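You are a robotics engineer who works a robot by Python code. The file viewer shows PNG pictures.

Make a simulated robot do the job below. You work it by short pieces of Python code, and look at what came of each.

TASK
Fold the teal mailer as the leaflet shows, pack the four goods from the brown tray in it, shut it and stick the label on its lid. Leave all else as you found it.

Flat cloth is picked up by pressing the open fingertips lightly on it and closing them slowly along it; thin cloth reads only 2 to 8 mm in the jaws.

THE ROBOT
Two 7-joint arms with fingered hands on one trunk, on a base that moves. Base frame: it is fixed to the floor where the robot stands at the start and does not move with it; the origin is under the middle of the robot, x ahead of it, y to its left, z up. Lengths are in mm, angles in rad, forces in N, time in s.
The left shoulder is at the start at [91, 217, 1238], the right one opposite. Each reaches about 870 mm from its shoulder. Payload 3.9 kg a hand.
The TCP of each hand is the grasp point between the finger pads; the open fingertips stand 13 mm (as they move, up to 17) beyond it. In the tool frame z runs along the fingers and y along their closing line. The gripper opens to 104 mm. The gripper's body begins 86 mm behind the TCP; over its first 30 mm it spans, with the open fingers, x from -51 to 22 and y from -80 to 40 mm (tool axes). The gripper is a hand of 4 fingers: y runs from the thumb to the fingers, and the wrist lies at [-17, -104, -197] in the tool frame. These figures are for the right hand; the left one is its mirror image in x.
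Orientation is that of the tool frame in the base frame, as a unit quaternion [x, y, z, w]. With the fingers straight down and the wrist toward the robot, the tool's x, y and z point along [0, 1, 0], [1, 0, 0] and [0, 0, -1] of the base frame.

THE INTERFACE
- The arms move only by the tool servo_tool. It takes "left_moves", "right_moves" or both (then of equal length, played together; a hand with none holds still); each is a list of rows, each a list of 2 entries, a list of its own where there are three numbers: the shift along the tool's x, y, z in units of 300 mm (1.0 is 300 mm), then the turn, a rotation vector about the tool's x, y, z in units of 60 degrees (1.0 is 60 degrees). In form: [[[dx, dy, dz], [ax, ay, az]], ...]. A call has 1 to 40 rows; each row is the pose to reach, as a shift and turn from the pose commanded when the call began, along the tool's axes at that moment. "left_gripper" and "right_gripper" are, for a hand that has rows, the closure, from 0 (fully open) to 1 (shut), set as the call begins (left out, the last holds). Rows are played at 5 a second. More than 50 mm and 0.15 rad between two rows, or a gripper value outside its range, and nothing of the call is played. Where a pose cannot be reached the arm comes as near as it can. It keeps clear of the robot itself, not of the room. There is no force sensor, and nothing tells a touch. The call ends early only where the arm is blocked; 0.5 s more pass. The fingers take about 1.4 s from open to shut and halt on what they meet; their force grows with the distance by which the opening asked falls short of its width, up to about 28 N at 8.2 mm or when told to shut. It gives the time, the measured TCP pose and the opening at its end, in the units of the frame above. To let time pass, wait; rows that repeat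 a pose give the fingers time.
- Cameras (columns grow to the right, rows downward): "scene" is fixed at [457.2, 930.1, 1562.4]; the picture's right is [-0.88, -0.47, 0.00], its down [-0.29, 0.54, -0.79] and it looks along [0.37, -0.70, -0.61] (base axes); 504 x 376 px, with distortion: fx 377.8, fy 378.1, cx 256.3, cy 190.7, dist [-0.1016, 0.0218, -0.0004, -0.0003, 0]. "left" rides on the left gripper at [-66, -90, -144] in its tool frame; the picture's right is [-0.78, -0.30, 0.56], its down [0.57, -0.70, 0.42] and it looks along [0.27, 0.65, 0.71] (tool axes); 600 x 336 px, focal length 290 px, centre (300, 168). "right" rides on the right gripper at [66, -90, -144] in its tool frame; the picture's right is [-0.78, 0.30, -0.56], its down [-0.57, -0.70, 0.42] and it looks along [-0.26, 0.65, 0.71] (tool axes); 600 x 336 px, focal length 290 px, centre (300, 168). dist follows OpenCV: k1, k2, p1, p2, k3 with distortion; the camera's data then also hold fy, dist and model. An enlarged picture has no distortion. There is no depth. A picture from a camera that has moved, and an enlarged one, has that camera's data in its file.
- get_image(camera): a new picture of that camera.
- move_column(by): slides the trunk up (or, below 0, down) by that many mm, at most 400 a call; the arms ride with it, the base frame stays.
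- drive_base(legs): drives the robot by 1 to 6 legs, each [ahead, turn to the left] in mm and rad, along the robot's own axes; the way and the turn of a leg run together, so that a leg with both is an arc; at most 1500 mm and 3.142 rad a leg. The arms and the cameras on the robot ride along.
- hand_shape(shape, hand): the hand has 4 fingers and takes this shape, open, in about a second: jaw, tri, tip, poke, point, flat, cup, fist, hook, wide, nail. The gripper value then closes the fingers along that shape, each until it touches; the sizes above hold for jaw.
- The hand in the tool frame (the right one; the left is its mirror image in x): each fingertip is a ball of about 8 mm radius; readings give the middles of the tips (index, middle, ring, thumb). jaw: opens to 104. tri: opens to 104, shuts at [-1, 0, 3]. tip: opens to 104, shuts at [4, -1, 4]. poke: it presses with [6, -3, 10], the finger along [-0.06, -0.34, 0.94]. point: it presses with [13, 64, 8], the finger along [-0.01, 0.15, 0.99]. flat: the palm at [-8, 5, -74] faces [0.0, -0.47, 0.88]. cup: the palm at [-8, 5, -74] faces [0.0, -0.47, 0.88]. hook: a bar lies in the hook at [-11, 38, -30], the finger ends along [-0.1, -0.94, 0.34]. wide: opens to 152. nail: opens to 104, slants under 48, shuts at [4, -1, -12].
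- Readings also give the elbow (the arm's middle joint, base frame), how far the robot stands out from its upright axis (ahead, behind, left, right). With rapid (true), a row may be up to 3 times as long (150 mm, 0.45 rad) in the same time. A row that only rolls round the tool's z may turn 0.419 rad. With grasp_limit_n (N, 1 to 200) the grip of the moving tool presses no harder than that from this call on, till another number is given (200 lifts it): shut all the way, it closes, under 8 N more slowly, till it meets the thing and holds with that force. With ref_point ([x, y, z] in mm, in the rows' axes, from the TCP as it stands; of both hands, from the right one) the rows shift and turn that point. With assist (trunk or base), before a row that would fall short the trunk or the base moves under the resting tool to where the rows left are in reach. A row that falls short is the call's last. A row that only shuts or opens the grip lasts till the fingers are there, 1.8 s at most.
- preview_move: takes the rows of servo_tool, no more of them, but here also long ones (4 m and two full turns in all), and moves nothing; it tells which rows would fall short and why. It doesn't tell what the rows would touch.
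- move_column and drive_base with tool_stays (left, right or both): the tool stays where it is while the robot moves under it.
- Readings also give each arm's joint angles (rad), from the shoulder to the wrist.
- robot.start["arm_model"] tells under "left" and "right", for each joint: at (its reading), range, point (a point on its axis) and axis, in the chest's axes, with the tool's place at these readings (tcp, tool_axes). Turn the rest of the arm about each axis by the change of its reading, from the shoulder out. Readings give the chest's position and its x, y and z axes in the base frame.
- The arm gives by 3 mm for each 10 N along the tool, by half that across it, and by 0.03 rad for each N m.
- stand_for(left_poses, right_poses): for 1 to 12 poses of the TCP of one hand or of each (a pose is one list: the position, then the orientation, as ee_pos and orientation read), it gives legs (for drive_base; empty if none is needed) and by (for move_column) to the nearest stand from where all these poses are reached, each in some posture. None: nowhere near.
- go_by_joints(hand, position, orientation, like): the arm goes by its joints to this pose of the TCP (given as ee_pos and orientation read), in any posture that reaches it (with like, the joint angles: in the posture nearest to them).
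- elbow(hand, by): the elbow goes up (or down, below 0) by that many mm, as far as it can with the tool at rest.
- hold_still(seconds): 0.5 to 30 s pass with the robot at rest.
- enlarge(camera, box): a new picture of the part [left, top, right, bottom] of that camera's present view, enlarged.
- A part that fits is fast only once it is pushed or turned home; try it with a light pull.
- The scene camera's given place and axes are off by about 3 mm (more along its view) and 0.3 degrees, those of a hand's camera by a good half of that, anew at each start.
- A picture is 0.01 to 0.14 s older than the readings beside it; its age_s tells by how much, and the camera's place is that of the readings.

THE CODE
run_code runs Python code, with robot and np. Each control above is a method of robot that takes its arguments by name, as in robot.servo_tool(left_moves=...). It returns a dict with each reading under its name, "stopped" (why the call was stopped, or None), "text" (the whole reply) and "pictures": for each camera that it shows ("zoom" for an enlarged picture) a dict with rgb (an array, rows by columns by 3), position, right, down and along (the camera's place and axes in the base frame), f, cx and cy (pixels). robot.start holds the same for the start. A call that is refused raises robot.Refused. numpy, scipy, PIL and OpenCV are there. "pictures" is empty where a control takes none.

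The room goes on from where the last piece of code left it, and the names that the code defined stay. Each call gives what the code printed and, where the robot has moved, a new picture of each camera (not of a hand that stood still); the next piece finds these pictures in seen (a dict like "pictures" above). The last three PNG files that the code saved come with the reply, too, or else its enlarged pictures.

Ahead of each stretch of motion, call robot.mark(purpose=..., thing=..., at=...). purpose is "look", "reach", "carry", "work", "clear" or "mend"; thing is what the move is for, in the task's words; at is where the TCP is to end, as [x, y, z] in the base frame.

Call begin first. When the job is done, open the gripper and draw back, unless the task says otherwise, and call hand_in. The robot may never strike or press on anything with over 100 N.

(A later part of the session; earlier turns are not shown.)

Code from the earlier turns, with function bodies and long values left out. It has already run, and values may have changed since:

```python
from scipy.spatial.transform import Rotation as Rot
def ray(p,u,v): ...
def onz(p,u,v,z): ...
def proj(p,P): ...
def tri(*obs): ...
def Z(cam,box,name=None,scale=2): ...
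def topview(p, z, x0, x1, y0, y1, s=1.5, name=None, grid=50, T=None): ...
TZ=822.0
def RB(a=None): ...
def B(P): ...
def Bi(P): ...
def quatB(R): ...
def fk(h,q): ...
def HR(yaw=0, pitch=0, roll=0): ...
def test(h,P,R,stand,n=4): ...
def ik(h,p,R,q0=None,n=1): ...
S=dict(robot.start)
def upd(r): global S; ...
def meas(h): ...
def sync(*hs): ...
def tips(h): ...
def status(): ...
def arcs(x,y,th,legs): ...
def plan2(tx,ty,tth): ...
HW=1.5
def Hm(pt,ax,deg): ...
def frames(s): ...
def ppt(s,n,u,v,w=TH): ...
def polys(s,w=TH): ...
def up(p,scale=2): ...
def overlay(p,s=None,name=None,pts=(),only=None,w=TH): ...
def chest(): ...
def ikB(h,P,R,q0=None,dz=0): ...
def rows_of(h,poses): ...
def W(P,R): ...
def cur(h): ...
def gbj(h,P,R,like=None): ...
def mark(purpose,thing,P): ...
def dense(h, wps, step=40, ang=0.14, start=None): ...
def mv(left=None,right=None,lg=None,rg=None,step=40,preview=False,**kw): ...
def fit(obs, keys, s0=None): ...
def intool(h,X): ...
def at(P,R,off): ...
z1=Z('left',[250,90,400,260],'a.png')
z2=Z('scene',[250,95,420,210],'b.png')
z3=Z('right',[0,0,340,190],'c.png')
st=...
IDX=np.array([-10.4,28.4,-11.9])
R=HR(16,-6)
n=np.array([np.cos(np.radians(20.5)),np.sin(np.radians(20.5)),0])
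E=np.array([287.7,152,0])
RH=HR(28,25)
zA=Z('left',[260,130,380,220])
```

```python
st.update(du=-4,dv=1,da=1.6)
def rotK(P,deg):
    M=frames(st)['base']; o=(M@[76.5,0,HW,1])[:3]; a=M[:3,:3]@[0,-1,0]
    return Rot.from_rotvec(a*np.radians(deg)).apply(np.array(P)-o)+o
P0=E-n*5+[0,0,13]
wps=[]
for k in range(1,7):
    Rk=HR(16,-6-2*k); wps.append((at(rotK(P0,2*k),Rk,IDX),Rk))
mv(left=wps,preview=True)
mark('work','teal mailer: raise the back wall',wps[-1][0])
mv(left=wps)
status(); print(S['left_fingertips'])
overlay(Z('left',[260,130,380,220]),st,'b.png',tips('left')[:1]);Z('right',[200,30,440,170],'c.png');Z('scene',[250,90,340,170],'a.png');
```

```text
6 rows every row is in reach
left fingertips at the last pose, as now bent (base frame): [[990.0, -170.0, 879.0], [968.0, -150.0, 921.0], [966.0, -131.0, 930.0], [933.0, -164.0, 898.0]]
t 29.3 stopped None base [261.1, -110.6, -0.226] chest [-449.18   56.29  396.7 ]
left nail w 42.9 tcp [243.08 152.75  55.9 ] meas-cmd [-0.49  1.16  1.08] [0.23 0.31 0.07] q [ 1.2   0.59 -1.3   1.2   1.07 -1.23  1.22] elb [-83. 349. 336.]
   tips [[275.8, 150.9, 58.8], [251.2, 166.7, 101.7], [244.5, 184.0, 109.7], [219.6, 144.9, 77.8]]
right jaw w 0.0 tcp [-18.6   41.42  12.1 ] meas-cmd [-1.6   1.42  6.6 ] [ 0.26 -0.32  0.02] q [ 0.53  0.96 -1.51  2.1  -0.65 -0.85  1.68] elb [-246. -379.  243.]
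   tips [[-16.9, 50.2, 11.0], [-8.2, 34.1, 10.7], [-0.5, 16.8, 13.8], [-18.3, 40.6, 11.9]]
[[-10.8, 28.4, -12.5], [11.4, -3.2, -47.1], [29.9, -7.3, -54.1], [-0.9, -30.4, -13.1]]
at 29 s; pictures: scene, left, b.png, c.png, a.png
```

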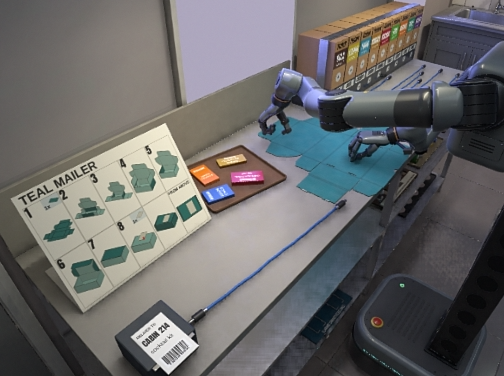

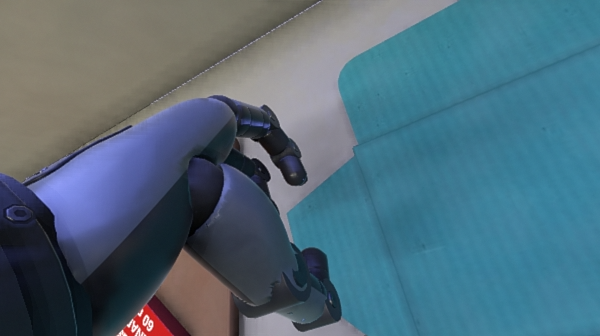

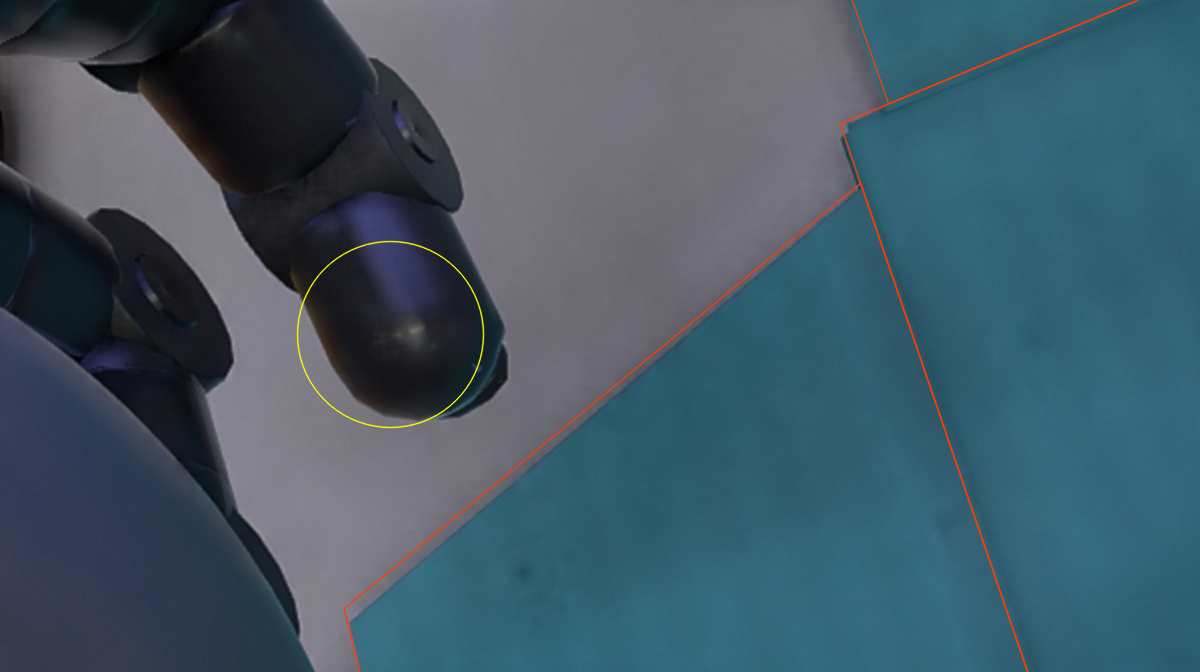

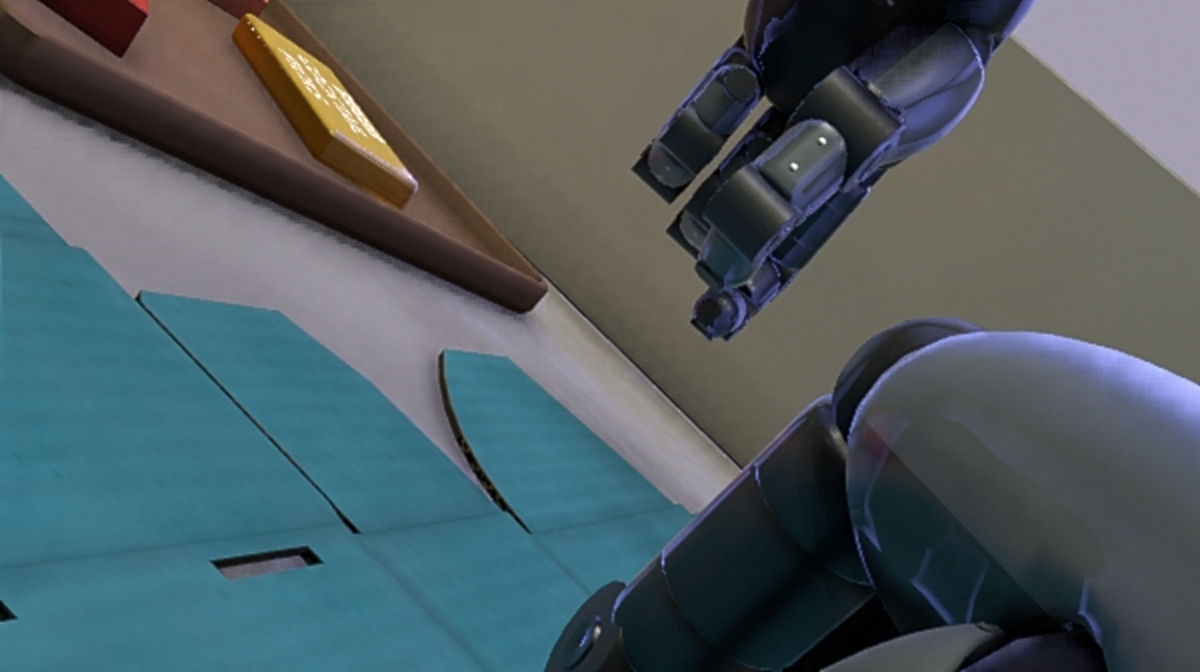

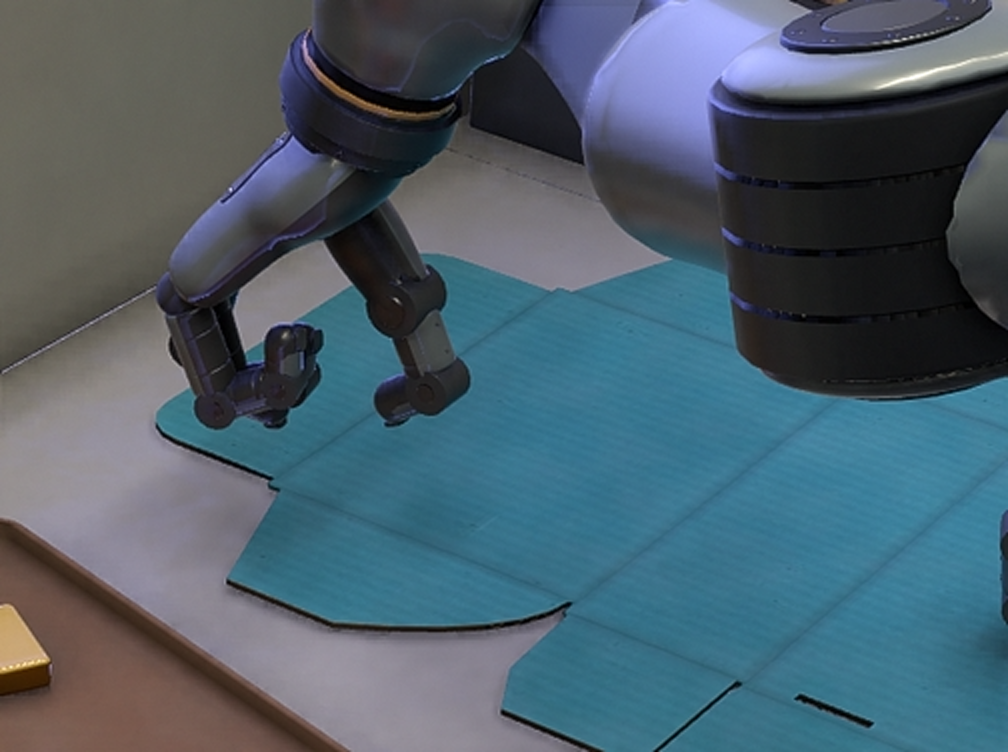

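```python
RL=HR(-50,0)
for P,Rr in [([-135,-45,5],HR(35,40)),([-135,-45,5],HR(20,35)),([-100,-40,60],HR(15,20)),([-95,-30,60],HR(0,0)),([-90,-30,140],HR(0,0)),([-90,-30,140],HR(0,-10)),([-25,-60,12],HR(75,25))]:
    print(P,ikB('right',P,Rr))
print(ikB('left',[15,70,0],RL))
mark('work','teal mailer: draw the front wall over the bench edge',[-32,45,9])
mv(right=[([-17,40,9],RH),([-32,45,9],HR(25,25),5)],left=[([130,150,70],HR(-25,-5),6)])
status()
z2=Z('scene',[250,95,420,210]);overlay(z2,dict(st,du=-18,dv=4,da=1),'a.png');z3=Z('right',[0,0,340,190],'b.png')
```

```text
[-135, -45, 5] (0.0, array([ 0.49,  1.31, -1.81,  2.1 , -1.58, -0.95,  2.41]), array([-299., -435.,  314.]), array([-294., -177.,   88.]))
[-135, -45, 5] (0.0, array([ 0.29,  1.21, -1.69,  2.18, -1.3 , -1.11,  2.11]), array([-327., -426.,  275.]), array([-316., -129.,  106.]))
[-100, -40, 60] (0.0, array([ 0.36,  1.25, -1.54,  2.49, -0.67, -1.15,  1.69]), array([-310., -429.,  290.]), array([-255.,  -99.,  209.]))
[-95, -30, 60] (0.0, array([ 0.18,  0.84, -1.15,  2.5 , -0.15, -1.59,  1.33]), array([-323., -364.,  190.]), array([-199.,  -47.,  257.]))
[-90, -30, 140] (0.0, array([-0.25,  0.01, -0.85,  2.5 , -0.57, -1.74,  0.42]), array([-436., -146.,  112.]), array([-194.,  -47.,  337.]))
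[-90, -30, 140] (0.0, array([-0.08, -0.01, -0.75,  2.45, -0.39, -2.  ,  0.46]), array([-383., -144.,  107.]), array([-159.,  -47.,  352.]))
[-25, -60, 12] (0.0, array([ 0.42,  1.27, -1.19,  1.86, -0.42,  0.45,  1.16]), array([-292., -430.,  306.]), array([ -55., -236.,  146.]))
(0.0, array([ 0.88,  0.97, -1.5 ,  2.08,  0.47, -0.71,  0.84]), array([-168.,  469.,  303.]), array([-39., 161., 197.]))
t 31.1 stopped None base [261.1, -110.6, -0.226] chest [-448.29   56.9   392.9 ]
left nail w 42.9 tcp [130.02 150.6   70.7 ] meas-cmd [0.02 0.6  0.7 ] [ 0.36  0.08 -0.14] q [ 1.06  1.05 -1.37  1.96  0.83 -0.91  0.94] elb [-149.  471.  353.]
   tips [[152.0, 128.3, 80.5], [135.8, 160.2, 118.0], [140.5, 178.4, 125.4], [103.3, 162.1, 86.5]]
right jaw w 0.0 tcp [-32.84  46.34  11.6 ] meas-cmd [-0.84  1.34  2.6 ] [ 0.19 -0.27  0.18] q [ 0.49  0.93 -1.52  2.13 -0.66 -0.96  1.66] elb [-257. -373.  225.]
   tips [[-30.7, 55.0, 10.5], [-23.6, 39.1, 9.6], [-16.0, 20.9, 13.3], [-32.6, 45.5, 11.4]]
at 31 s; pictures: scene, right, left, a.png, b.png
```

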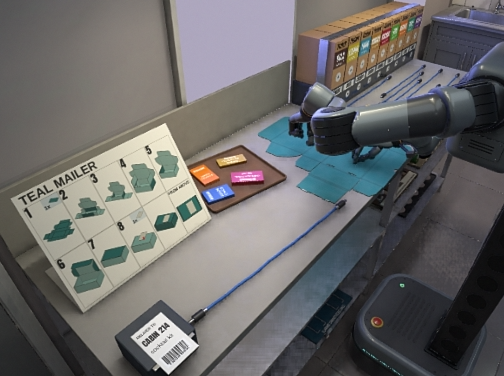

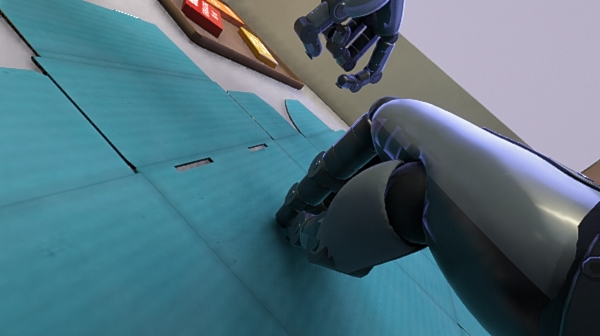

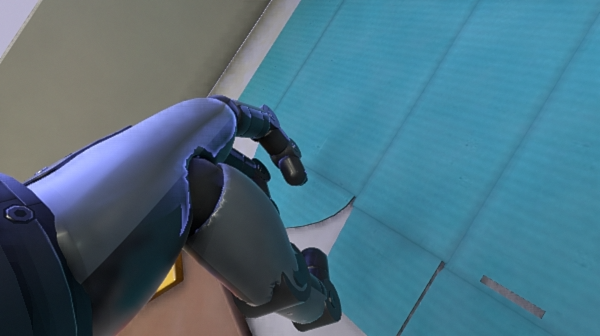

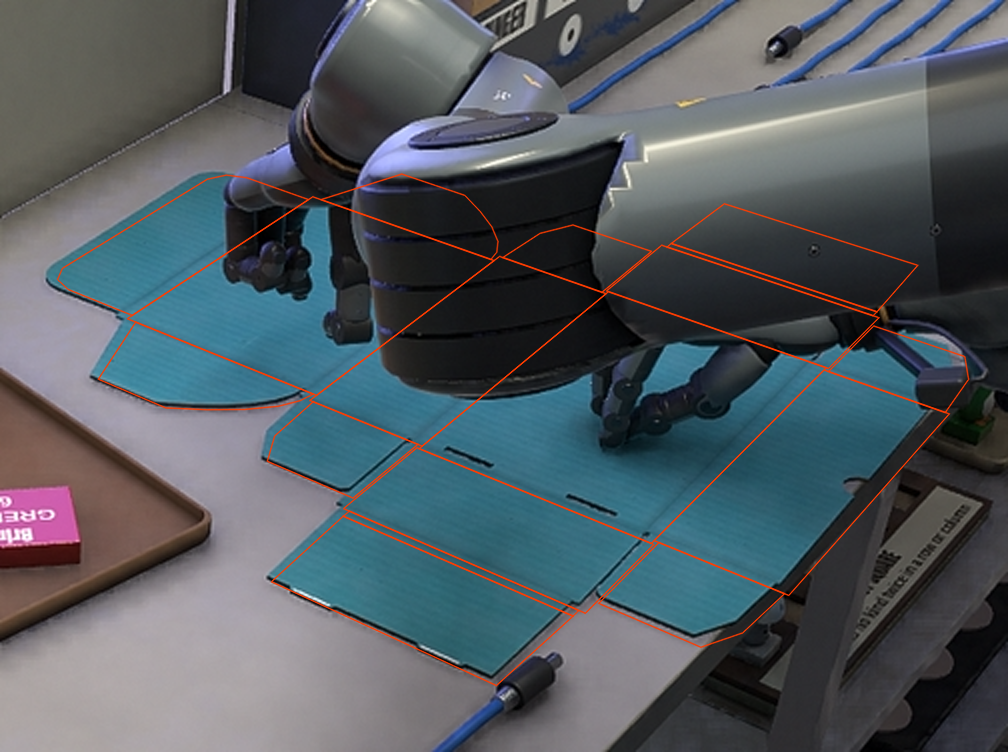

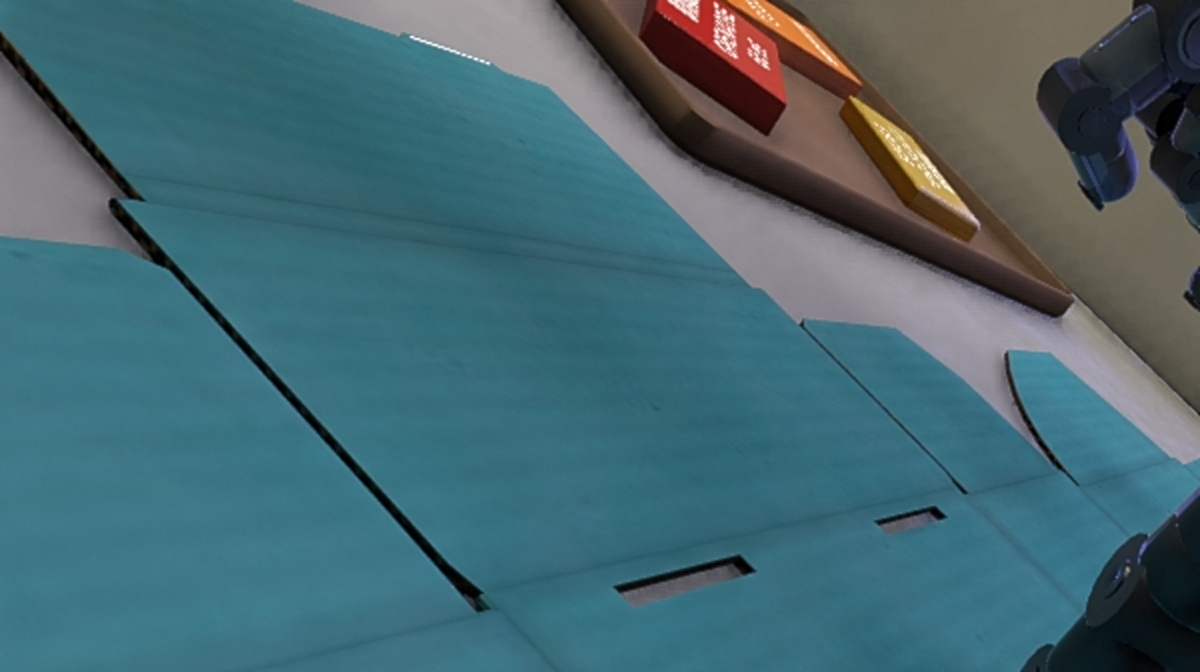

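```python
st=fit([(z2,(492,674),'IL',(-71,287.5)),(z2,(267,577),'IL',(71,287.5)),(z2,(90,375),'WL',(275,181.5)),(z2,(696,633),'FL',(-140,190.5)),(z3,(1008,351),'WL',(222,181.5)),(z3,(804,320),'KL',(79.5,190.5)),(z3,(115,198),'SL',(-78,203)),(z3,(548,85),'IL',(71,287.5))],['du','dv','da'])
print([ppt(st,'F',-157.5,v) for v in (118,0,-118)],ppt(st,'IL',-71,287))
overlay(Z('scene',[300,150,420,215]),st,'a.png');overlay(Z('left',[300,100,600,336]),st,'b.png');
```

```text
{'du': -7.5, 'dv': -0.8, 'da': 2.1} res [1.3 1.2 0.7 1.  0.4 1.7 0.5 1.2]
[array([-169.27,  111.26,    3.  ]), array([-164.86,   -6.66,    3.  ]), array([-160.45, -124.58,    3.  ])] [-89.15 283.37   3.  ]
at 31 s; pictures: a.png, b.png
```

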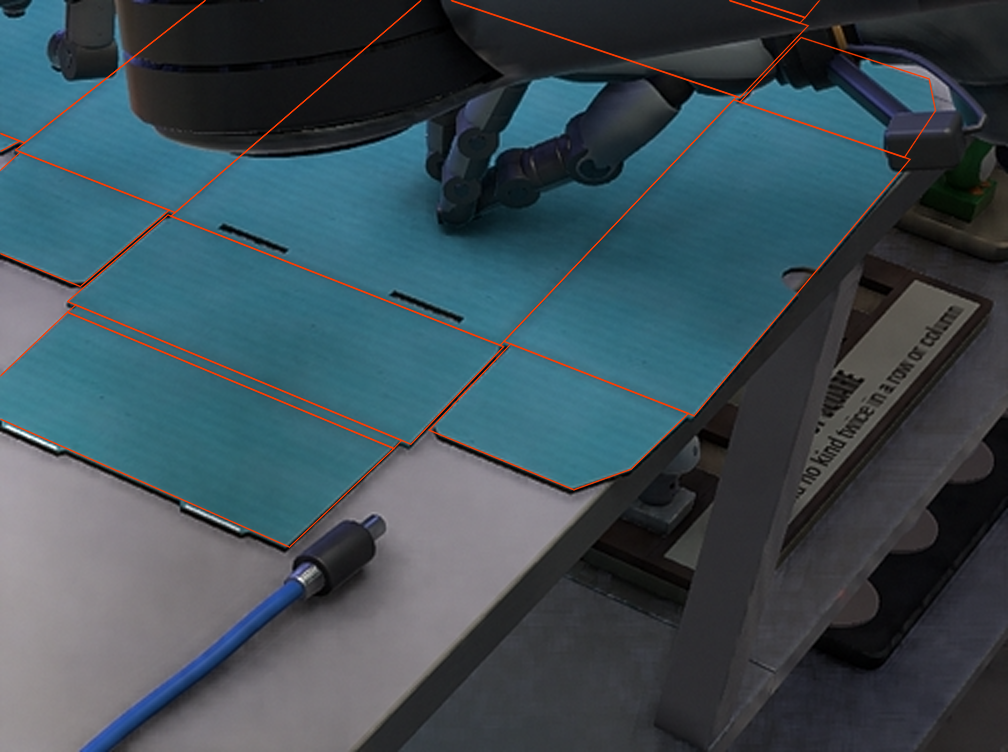

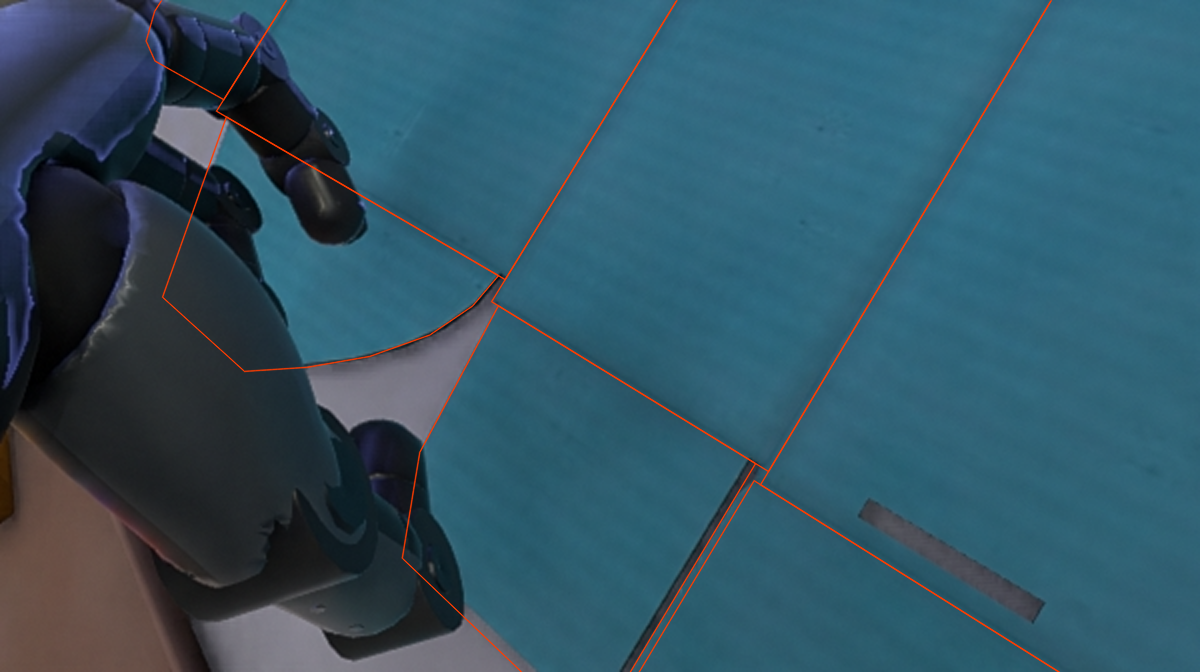

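```python
THB=np.array([-0.5,-31,-15.5])  # thumb ball centre, nail shape
RH=HR(70,15); R=HR(-28,25)
Lw=[([20,150,70],HR(-28,5),3),(at([-165,95,45],R,THB),R,5),(at([-183,92,15],R,THB),R,2),(at([-181,92,-12],R,THB),R,2),(at([-172.5,92,-12],R,THB),R,1)]
Rw=[([-28,35,30],HR(28,24),1),([22,-45,32],RH,6),([22,-45,18],RH,1),([22,-45,10],RH,2)]
mv(left=Lw,right=Rw,preview=True)
```

```text
13 rows every row is in reach
left fingertips at the last pose, as now bent (base frame): [[574.0, -175.0, 832.0], [555.0, -131.0, 849.0], [562.0, -112.0, 855.0], [539.0, -134.0, 808.0]]
right fingertips at the last pose, as now bent (base frame): [[696.0, -300.0, 830.0], [710.0, -310.0, 830.0], [726.0, -321.0, 834.0], [699.0, -309.0, 833.0]]
at 31 s; pictures: scene
```

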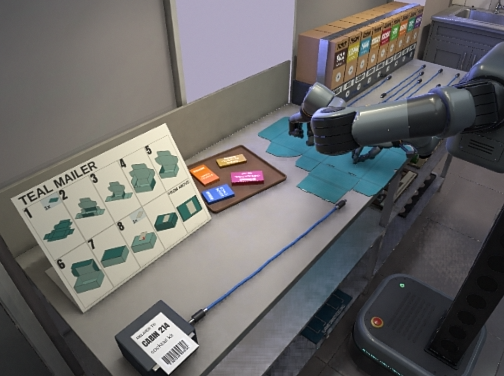

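```python
R=HR(-28,31)
Lw=[([20,150,70],HR(-28,8),3),(at([-165,95,45],R,THB),R,5),(at([-183,92,15],R,THB),R,2),(at([-180,92,-11.5],R,THB),R,2),(at([-173,92,-11.5],R,THB),R,1)]
Rw=[([-28,35,30],HR(28,24),1),([22,-45,32],RH,6),([22,-45,18],RH,1),([22,-45,9],RH,2)]
mark('reach','teal mailer: thumb under the front wall edge, right hand on the base',Lw[-1][0])
mv(left=Lw,right=Rw); status()
za=Z('scene',[330,170,390,215]);overlay(za,st,'a.png',tips('left')[[0,3]]);zb=Z('left',[240,140,440,336]);overlay(zb,st,'b.png',tips('left')[[0,3]]);
```

```text
t 34.0 stopped None base [261.1, -110.6, -0.226] chest [-448.81   56.48  395.3 ]
left nail w 42.9 tcp [-142.6    78.86   -9.2 ] meas-cmd [-0.34  2.64 -0.38] [ 0.26  0.2  -0.35] q [ 0.1   1.   -1.49  2.14 -1.21 -0.92  1.81] elb [-340.  505.  219.]
   tips [[-131.9, 60.7, 16.0], [-160.8, 101.5, 29.7], [-158.3, 121.2, 33.7], [-172.0, 93.8, -14.5]]
right jaw w 0.0 tcp [ 21.63 -43.64  11.8 ] meas-cmd [-0.37  1.36  2.8 ] [ 0.27 -0.25  0.11] q [ 0.89  1.24 -1.6   1.83 -0.39  0.25  1.38] elb [-217. -410.  351.]
   tips [[17.0, -36.3, 9.7], [33.2, -43.9, 9.6], [51.6, -49.6, 12.8], [22.4, -44.1, 11.7]]
at 34 s; pictures: scene, right, left, a.png, b.png
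```

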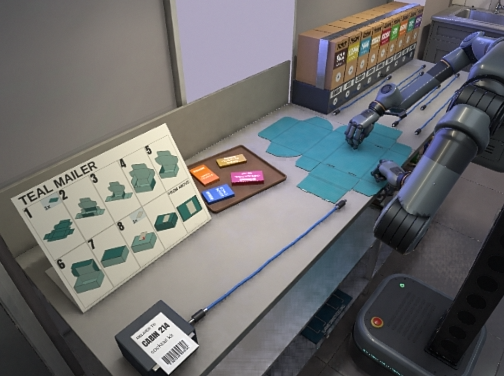

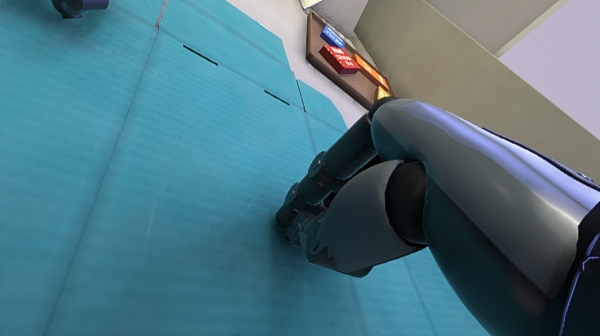

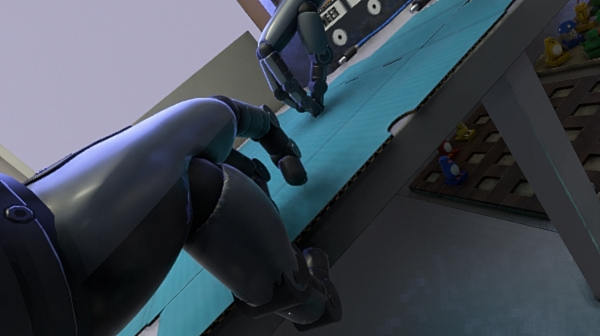

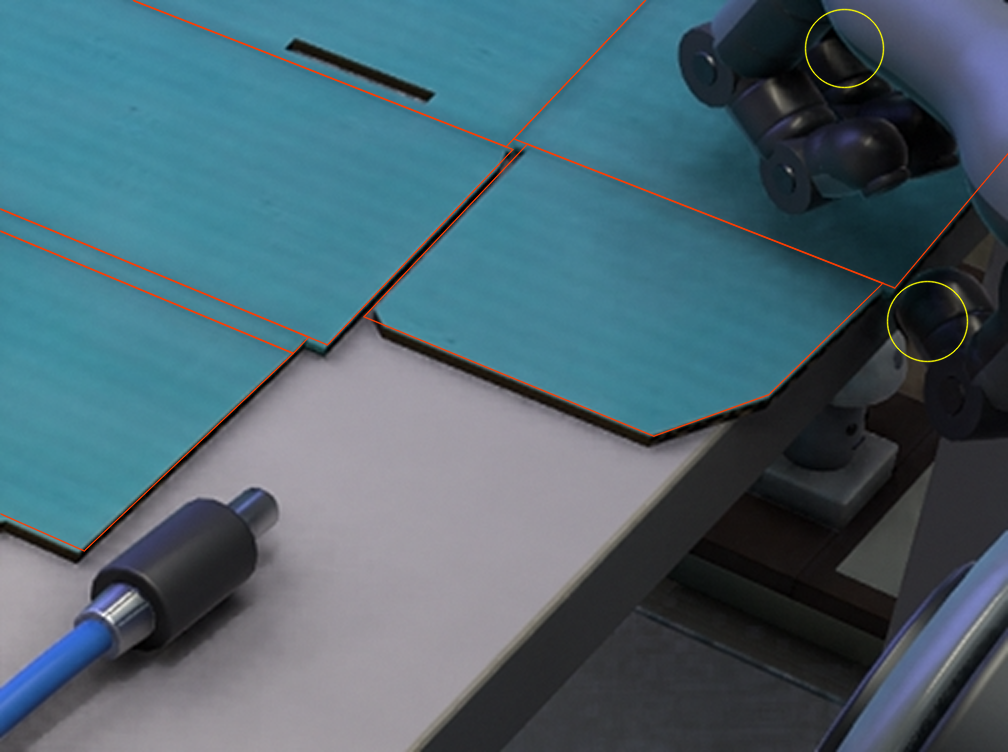

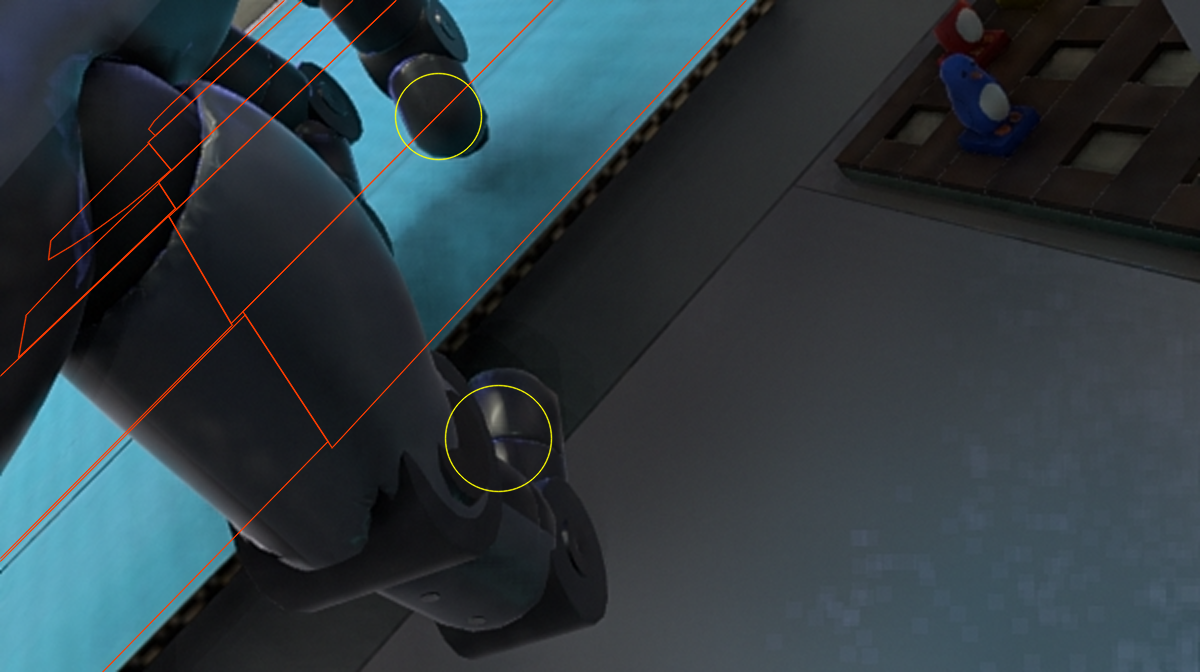

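```python
THB=np.array([-0.5,-29.5,-15.])
def fw(th,r,pitch,yaw=-25,v=95):
    Rk=HR(yaw,pitch); return (at(ppt(dict(st,F=th),'F',-76.5-r,v,-8.5),Rk,THB),Rk)
wps=[(at([-172,92,0],R,THB),R),(at([-171,92,10],R,THB),R),fw(22,77,30,-27),fw(32,70,28,-26),fw(44,68,25)]
mark('work','teal mailer: fold the front wall up',wps[-1][0])
mv(left=wps); status()
s2=dict(st,F=44)
overlay(Z('scene',[300,130,420,215]),s2,'a.png',tips('left')[[0,3]]);overlay(Z('left',[0,0,600,336]),s2,'b.png',tips('left')[[0,3]]);
```

```text
t 35.4 stopped None base [261.2, -110.6, -0.224] chest [-448.91   56.96  395.1 ]
left nail w 43.9 tcp [-112.93   77.86   38.7 ] meas-cmd [ 0.17  2.17 -1.72] [ 0.31 -0.04 -0.18] q [ 0.18  1.   -1.45  2.34 -0.84 -1.03  1.53] elb [-319.  504.  218.]
   tips [[-99.0, 59.3, 61.9], [-128.7, 97.6, 80.1], [-126.9, 117.2, 84.9], [-142.5, 91.5, 37.1]]
right jaw w 0.0 tcp [ 24.15 -42.99  15.5 ] meas-cmd [2.15 2.01 6.5 ] [ 0.51 -0.24 -0.13] q [ 0.89  1.25 -1.59  1.84 -0.39  0.25  1.39] elb [-219. -410.  352.]
   tips [[19.5, -35.6, 13.5], [35.8, -43.3, 13.3], [54.1, -49.1, 16.5], [24.9, -43.5, 15.4]]
at 35 s; pictures: scene, right, left, a.png, b.png
```

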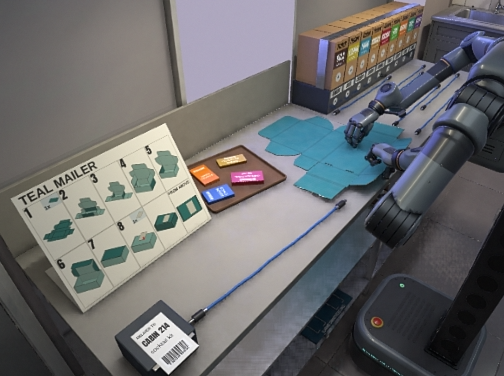

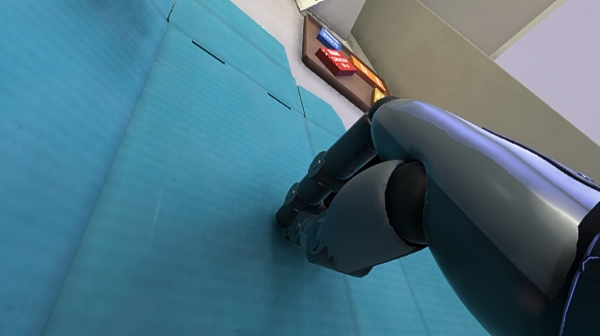

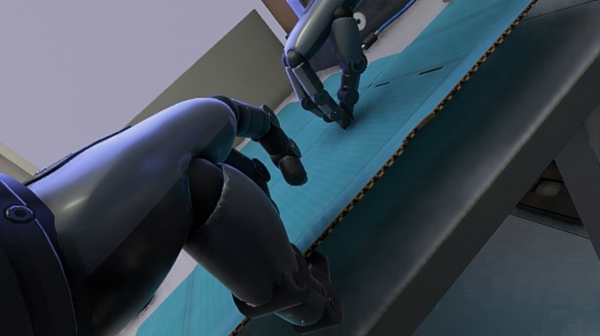

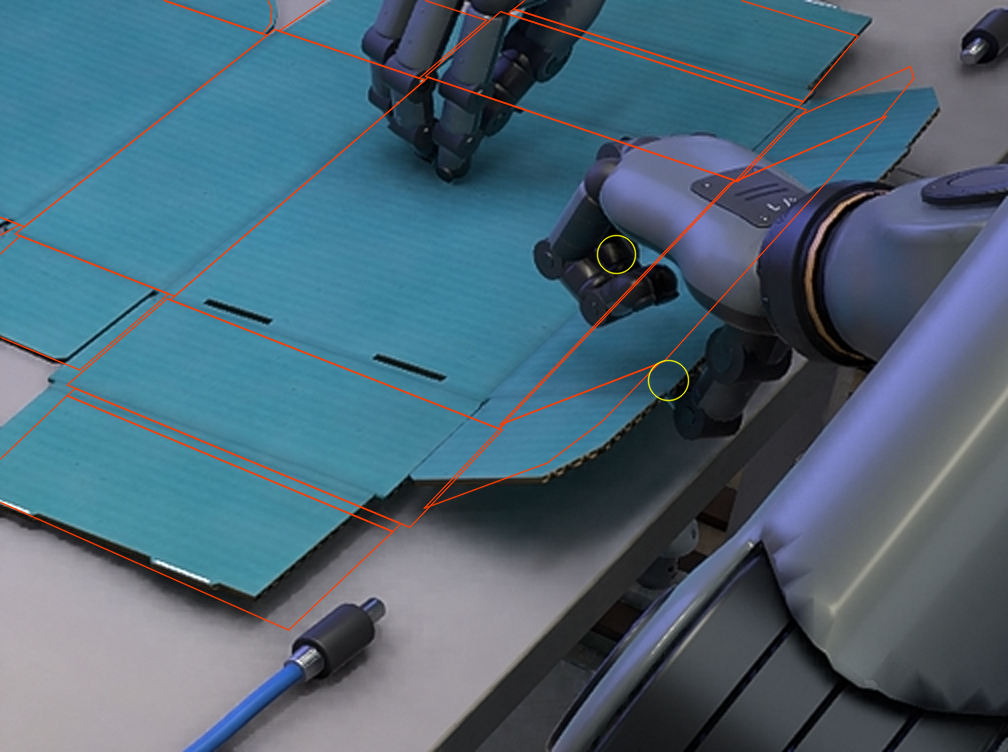

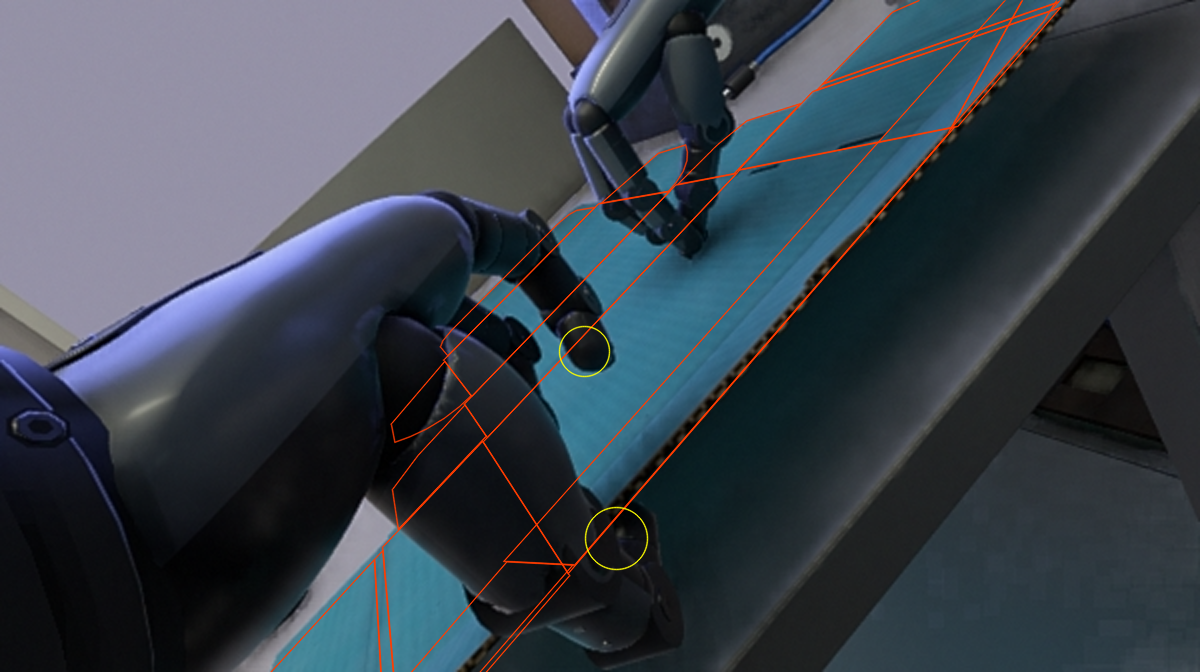

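```python
st['du']=-5.5
wps=[fw(52,68,22,-22,92),fw(62,67,18,-19,88),fw(72,66,15,-16,84),fw(82,66,12,-13,81),fw(92,66,10,-10,78)]
mark('work','teal mailer: fold the front wall up',wps[-1][0])
mv(left=wps,right=[([22,-45,5],RH,2)]); status()
s2=dict(st,F=92)
z1=Z('scene',[290,115,420,215]);overlay(z1,s2,'a.png',tips('left')[[0,3]]);z2=Z('left',[0,0,600,336]);overlay(z2,s2,'b.png',tips('left')[[0,3]]);
```

```text
t 36.9 stopped None base [261.1, -110.6, -0.226] chest [-448.63   58.97  394.5 ]
left nail w 42.7 tcp [-62.56  71.88  58.7 ] meas-cmd [-1.27  2.86  0.54] [ 0.38  0.01 -0.04] q [ 0.31  0.72 -1.28  2.35 -0.31 -1.48  1.31] elb [-270.  444.  174.]
   tips [[-39.0, 56.6, 75.8], [-71.7, 84.8, 104.6], [-73.7, 103.9, 110.9], [-93.4, 76.2, 66.2]]
right jaw w 0.0 tcp [ 24.46 -44.46  11.9 ] meas-cmd [2.46 0.54 6.9 ] [ 0.37 -0.72  0.03] q [ 0.88  1.24 -1.59  1.83 -0.39  0.25  1.37] elb [-220. -410.  346.]
   tips [[19.8, -37.1, 9.8], [35.8, -44.1, 10.7], [54.4, -50.4, 13.2], [25.3, -44.9, 11.8]]
at 37 s; pictures: scene, right, left, a.png, b.png
```

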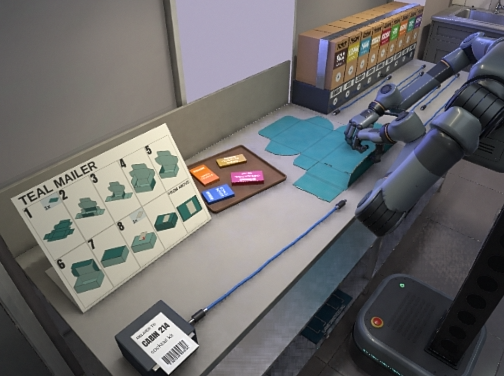

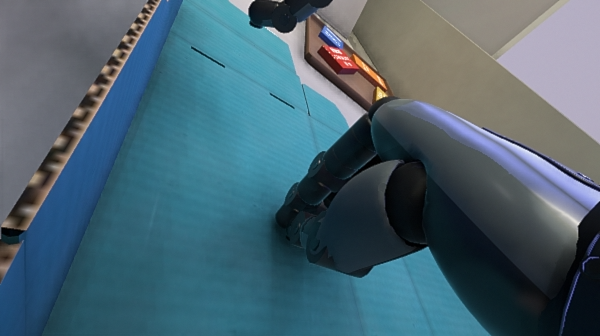

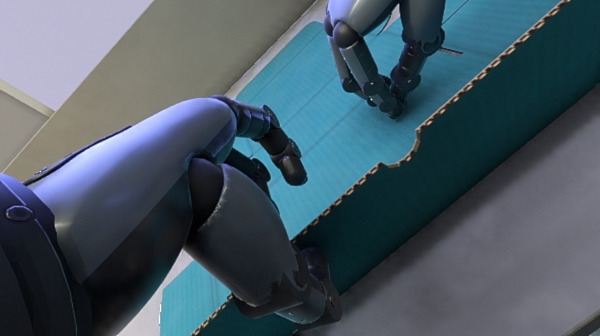

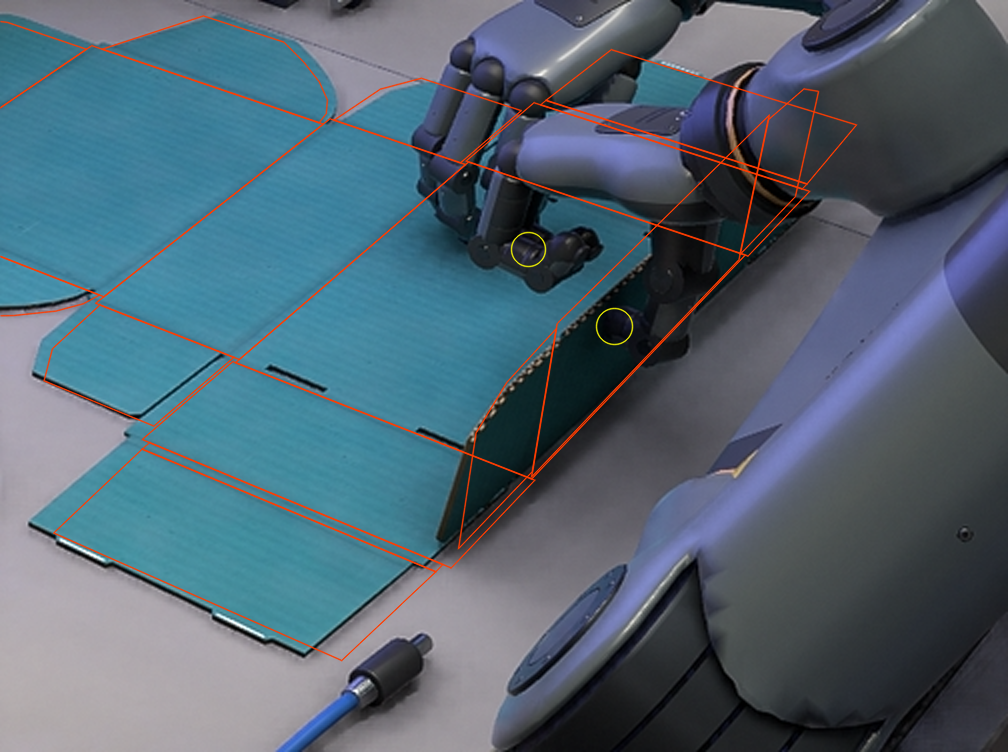

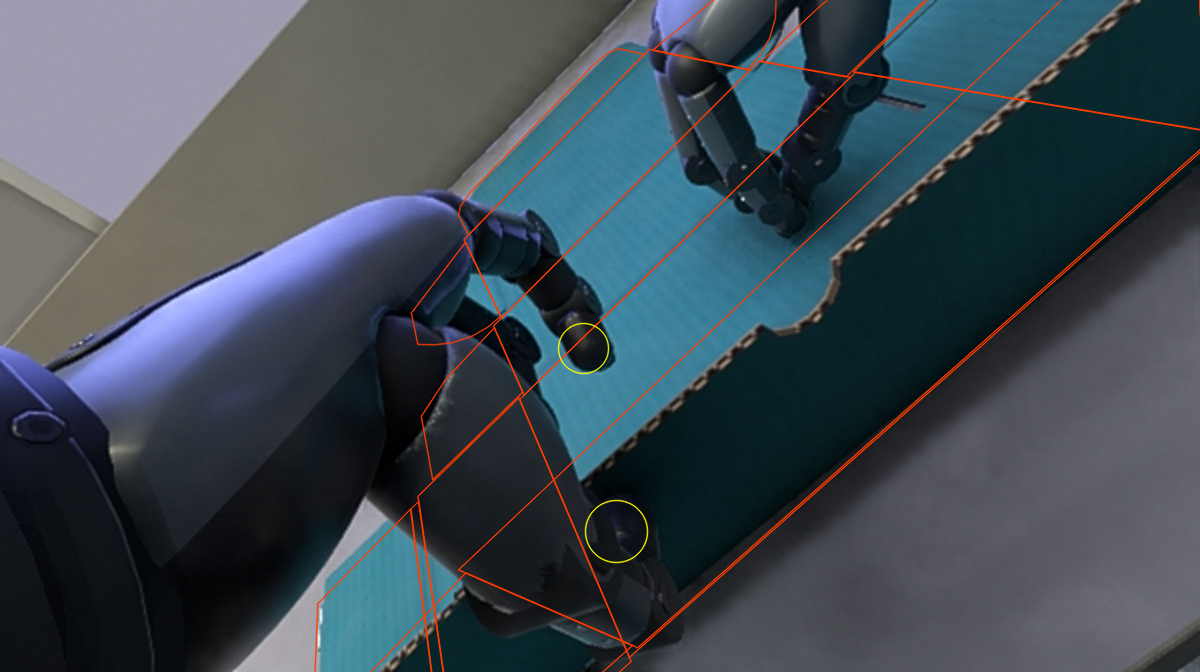

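```python
st=fit([(z1,(305,653),'IL',(-71,287.5)),(z1,(29,523),'IL',(71,287.5)),(z1,(33,372),'KL',(140,190.5)),(z1,(207,17),'WR',(275,-181.5)),(z1,(470,440),'FL',(-140,190.5,1.5)),(z2,(757,327),'F',(-157.5,11,1.5)),(z2,(835,260),'F',(-157.5,-11,1.5))],['du','dv','da','F'],s2)
overlay(z1,st,'a.png');overlay(z2,st,'b.png');
```

```text
{'du': -2.0, 'dv': 3.9, 'da': 0.4, 'F': 83.6} res [1.5 1.2 3.1 2.  0.8 1.6 0.9]
at 37 s; pictures: a.png, b.png
```

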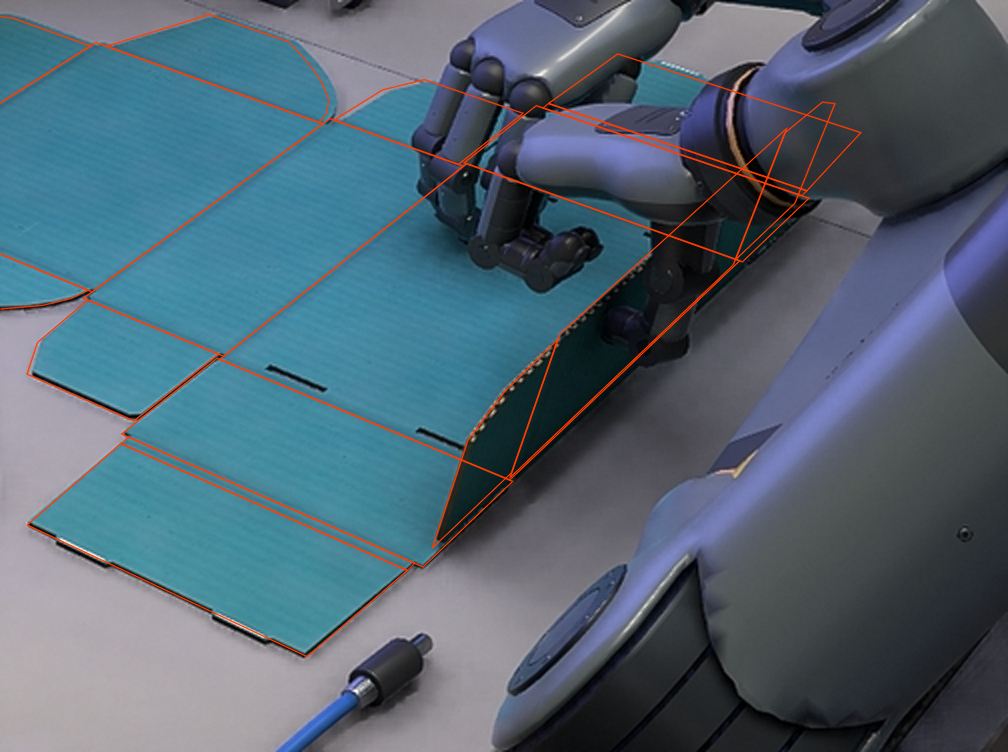

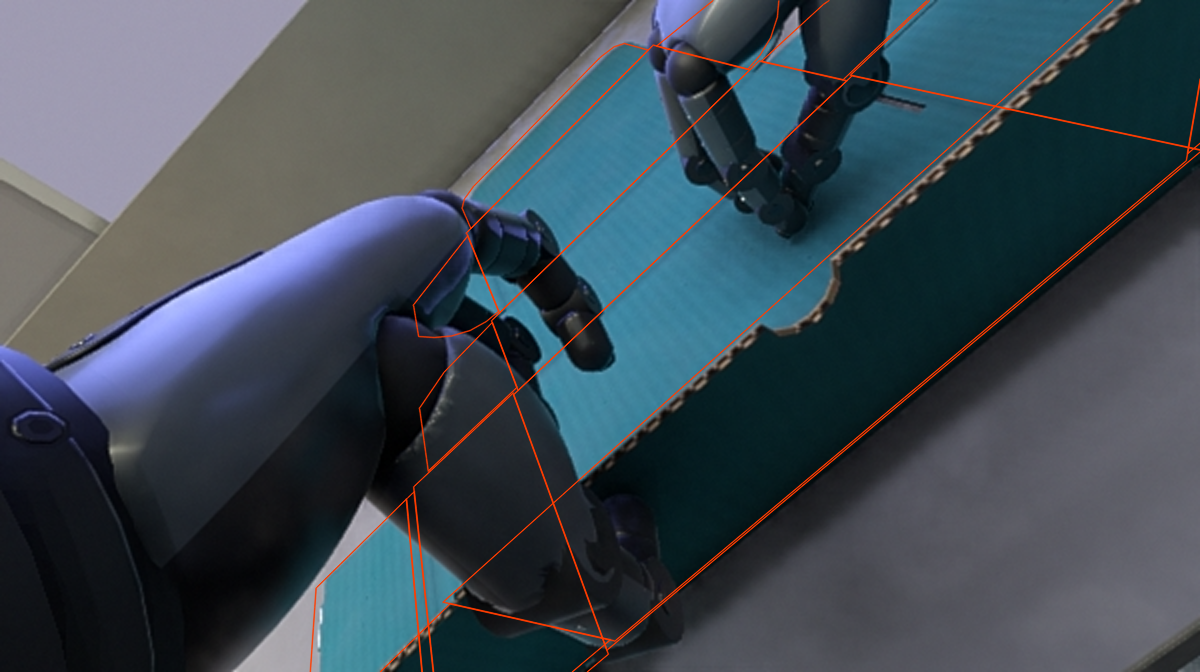

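```python
def fw(th,r,pitch,yaw=-25,v=95,off=-4.5):
    Rk=HR(yaw,pitch); return (at(ppt(dict(st,F=th),'F',-76.5-r,v,off),Rk,THB),Rk)
wps=[fw(92,66,9,-9,73),fw(100,66,8,-8,72),fw(108,67,6,-7,72),fw(115,68,5,-6,72)]
mark('work','teal mailer: bend the front wall past upright',wps[-1][0])
mv(left=wps,right=[([23,-45,3.5],RH,1)]); status()
s2=dict(st,F=115)
z1=Z('scene',[290,115,420,215]);overlay(z1,s2,'a.png',tips('left')[[0,3]]);z2=Z('left',[0,0,600,336]);overlay(z2,s2,'b.png',tips('left')[[0,3]]);
```

```text
t 38.1 stopped None base [261.1, -110.6, -0.226] chest [-449.03   59.4   395.2 ]
left nail w 43.0 tcp [-23.93  73.    54.4 ] meas-cmd [1.14 0.15 1.11] [-0.03  0.07 -0.07] q [ 0.38  0.66 -1.18  2.26 -0.12 -1.53  1.29] elb [-251.  427.  172.]
   tips [[2.0, 59.4, 69.3], [-29.9, 85.1, 101.0], [-32.6, 104.0, 107.7], [-54.7, 75.5, 65.3]]
right jaw w 0.0 tcp [ 24.74 -44.3   11.8 ] meas-cmd [1.74 0.7  8.3 ] [ 0.38 -0.6   0.04] q [ 0.88  1.24 -1.59  1.82 -0.39  0.25  1.37] elb [-220. -411.  346.]
   tips [[20.1, -36.9, 9.7], [36.0, -45.0, 9.7], [54.7, -50.3, 13.0], [25.5, -44.8, 11.7]]
at 38 s; pictures: scene, left, a.png, b.png
```

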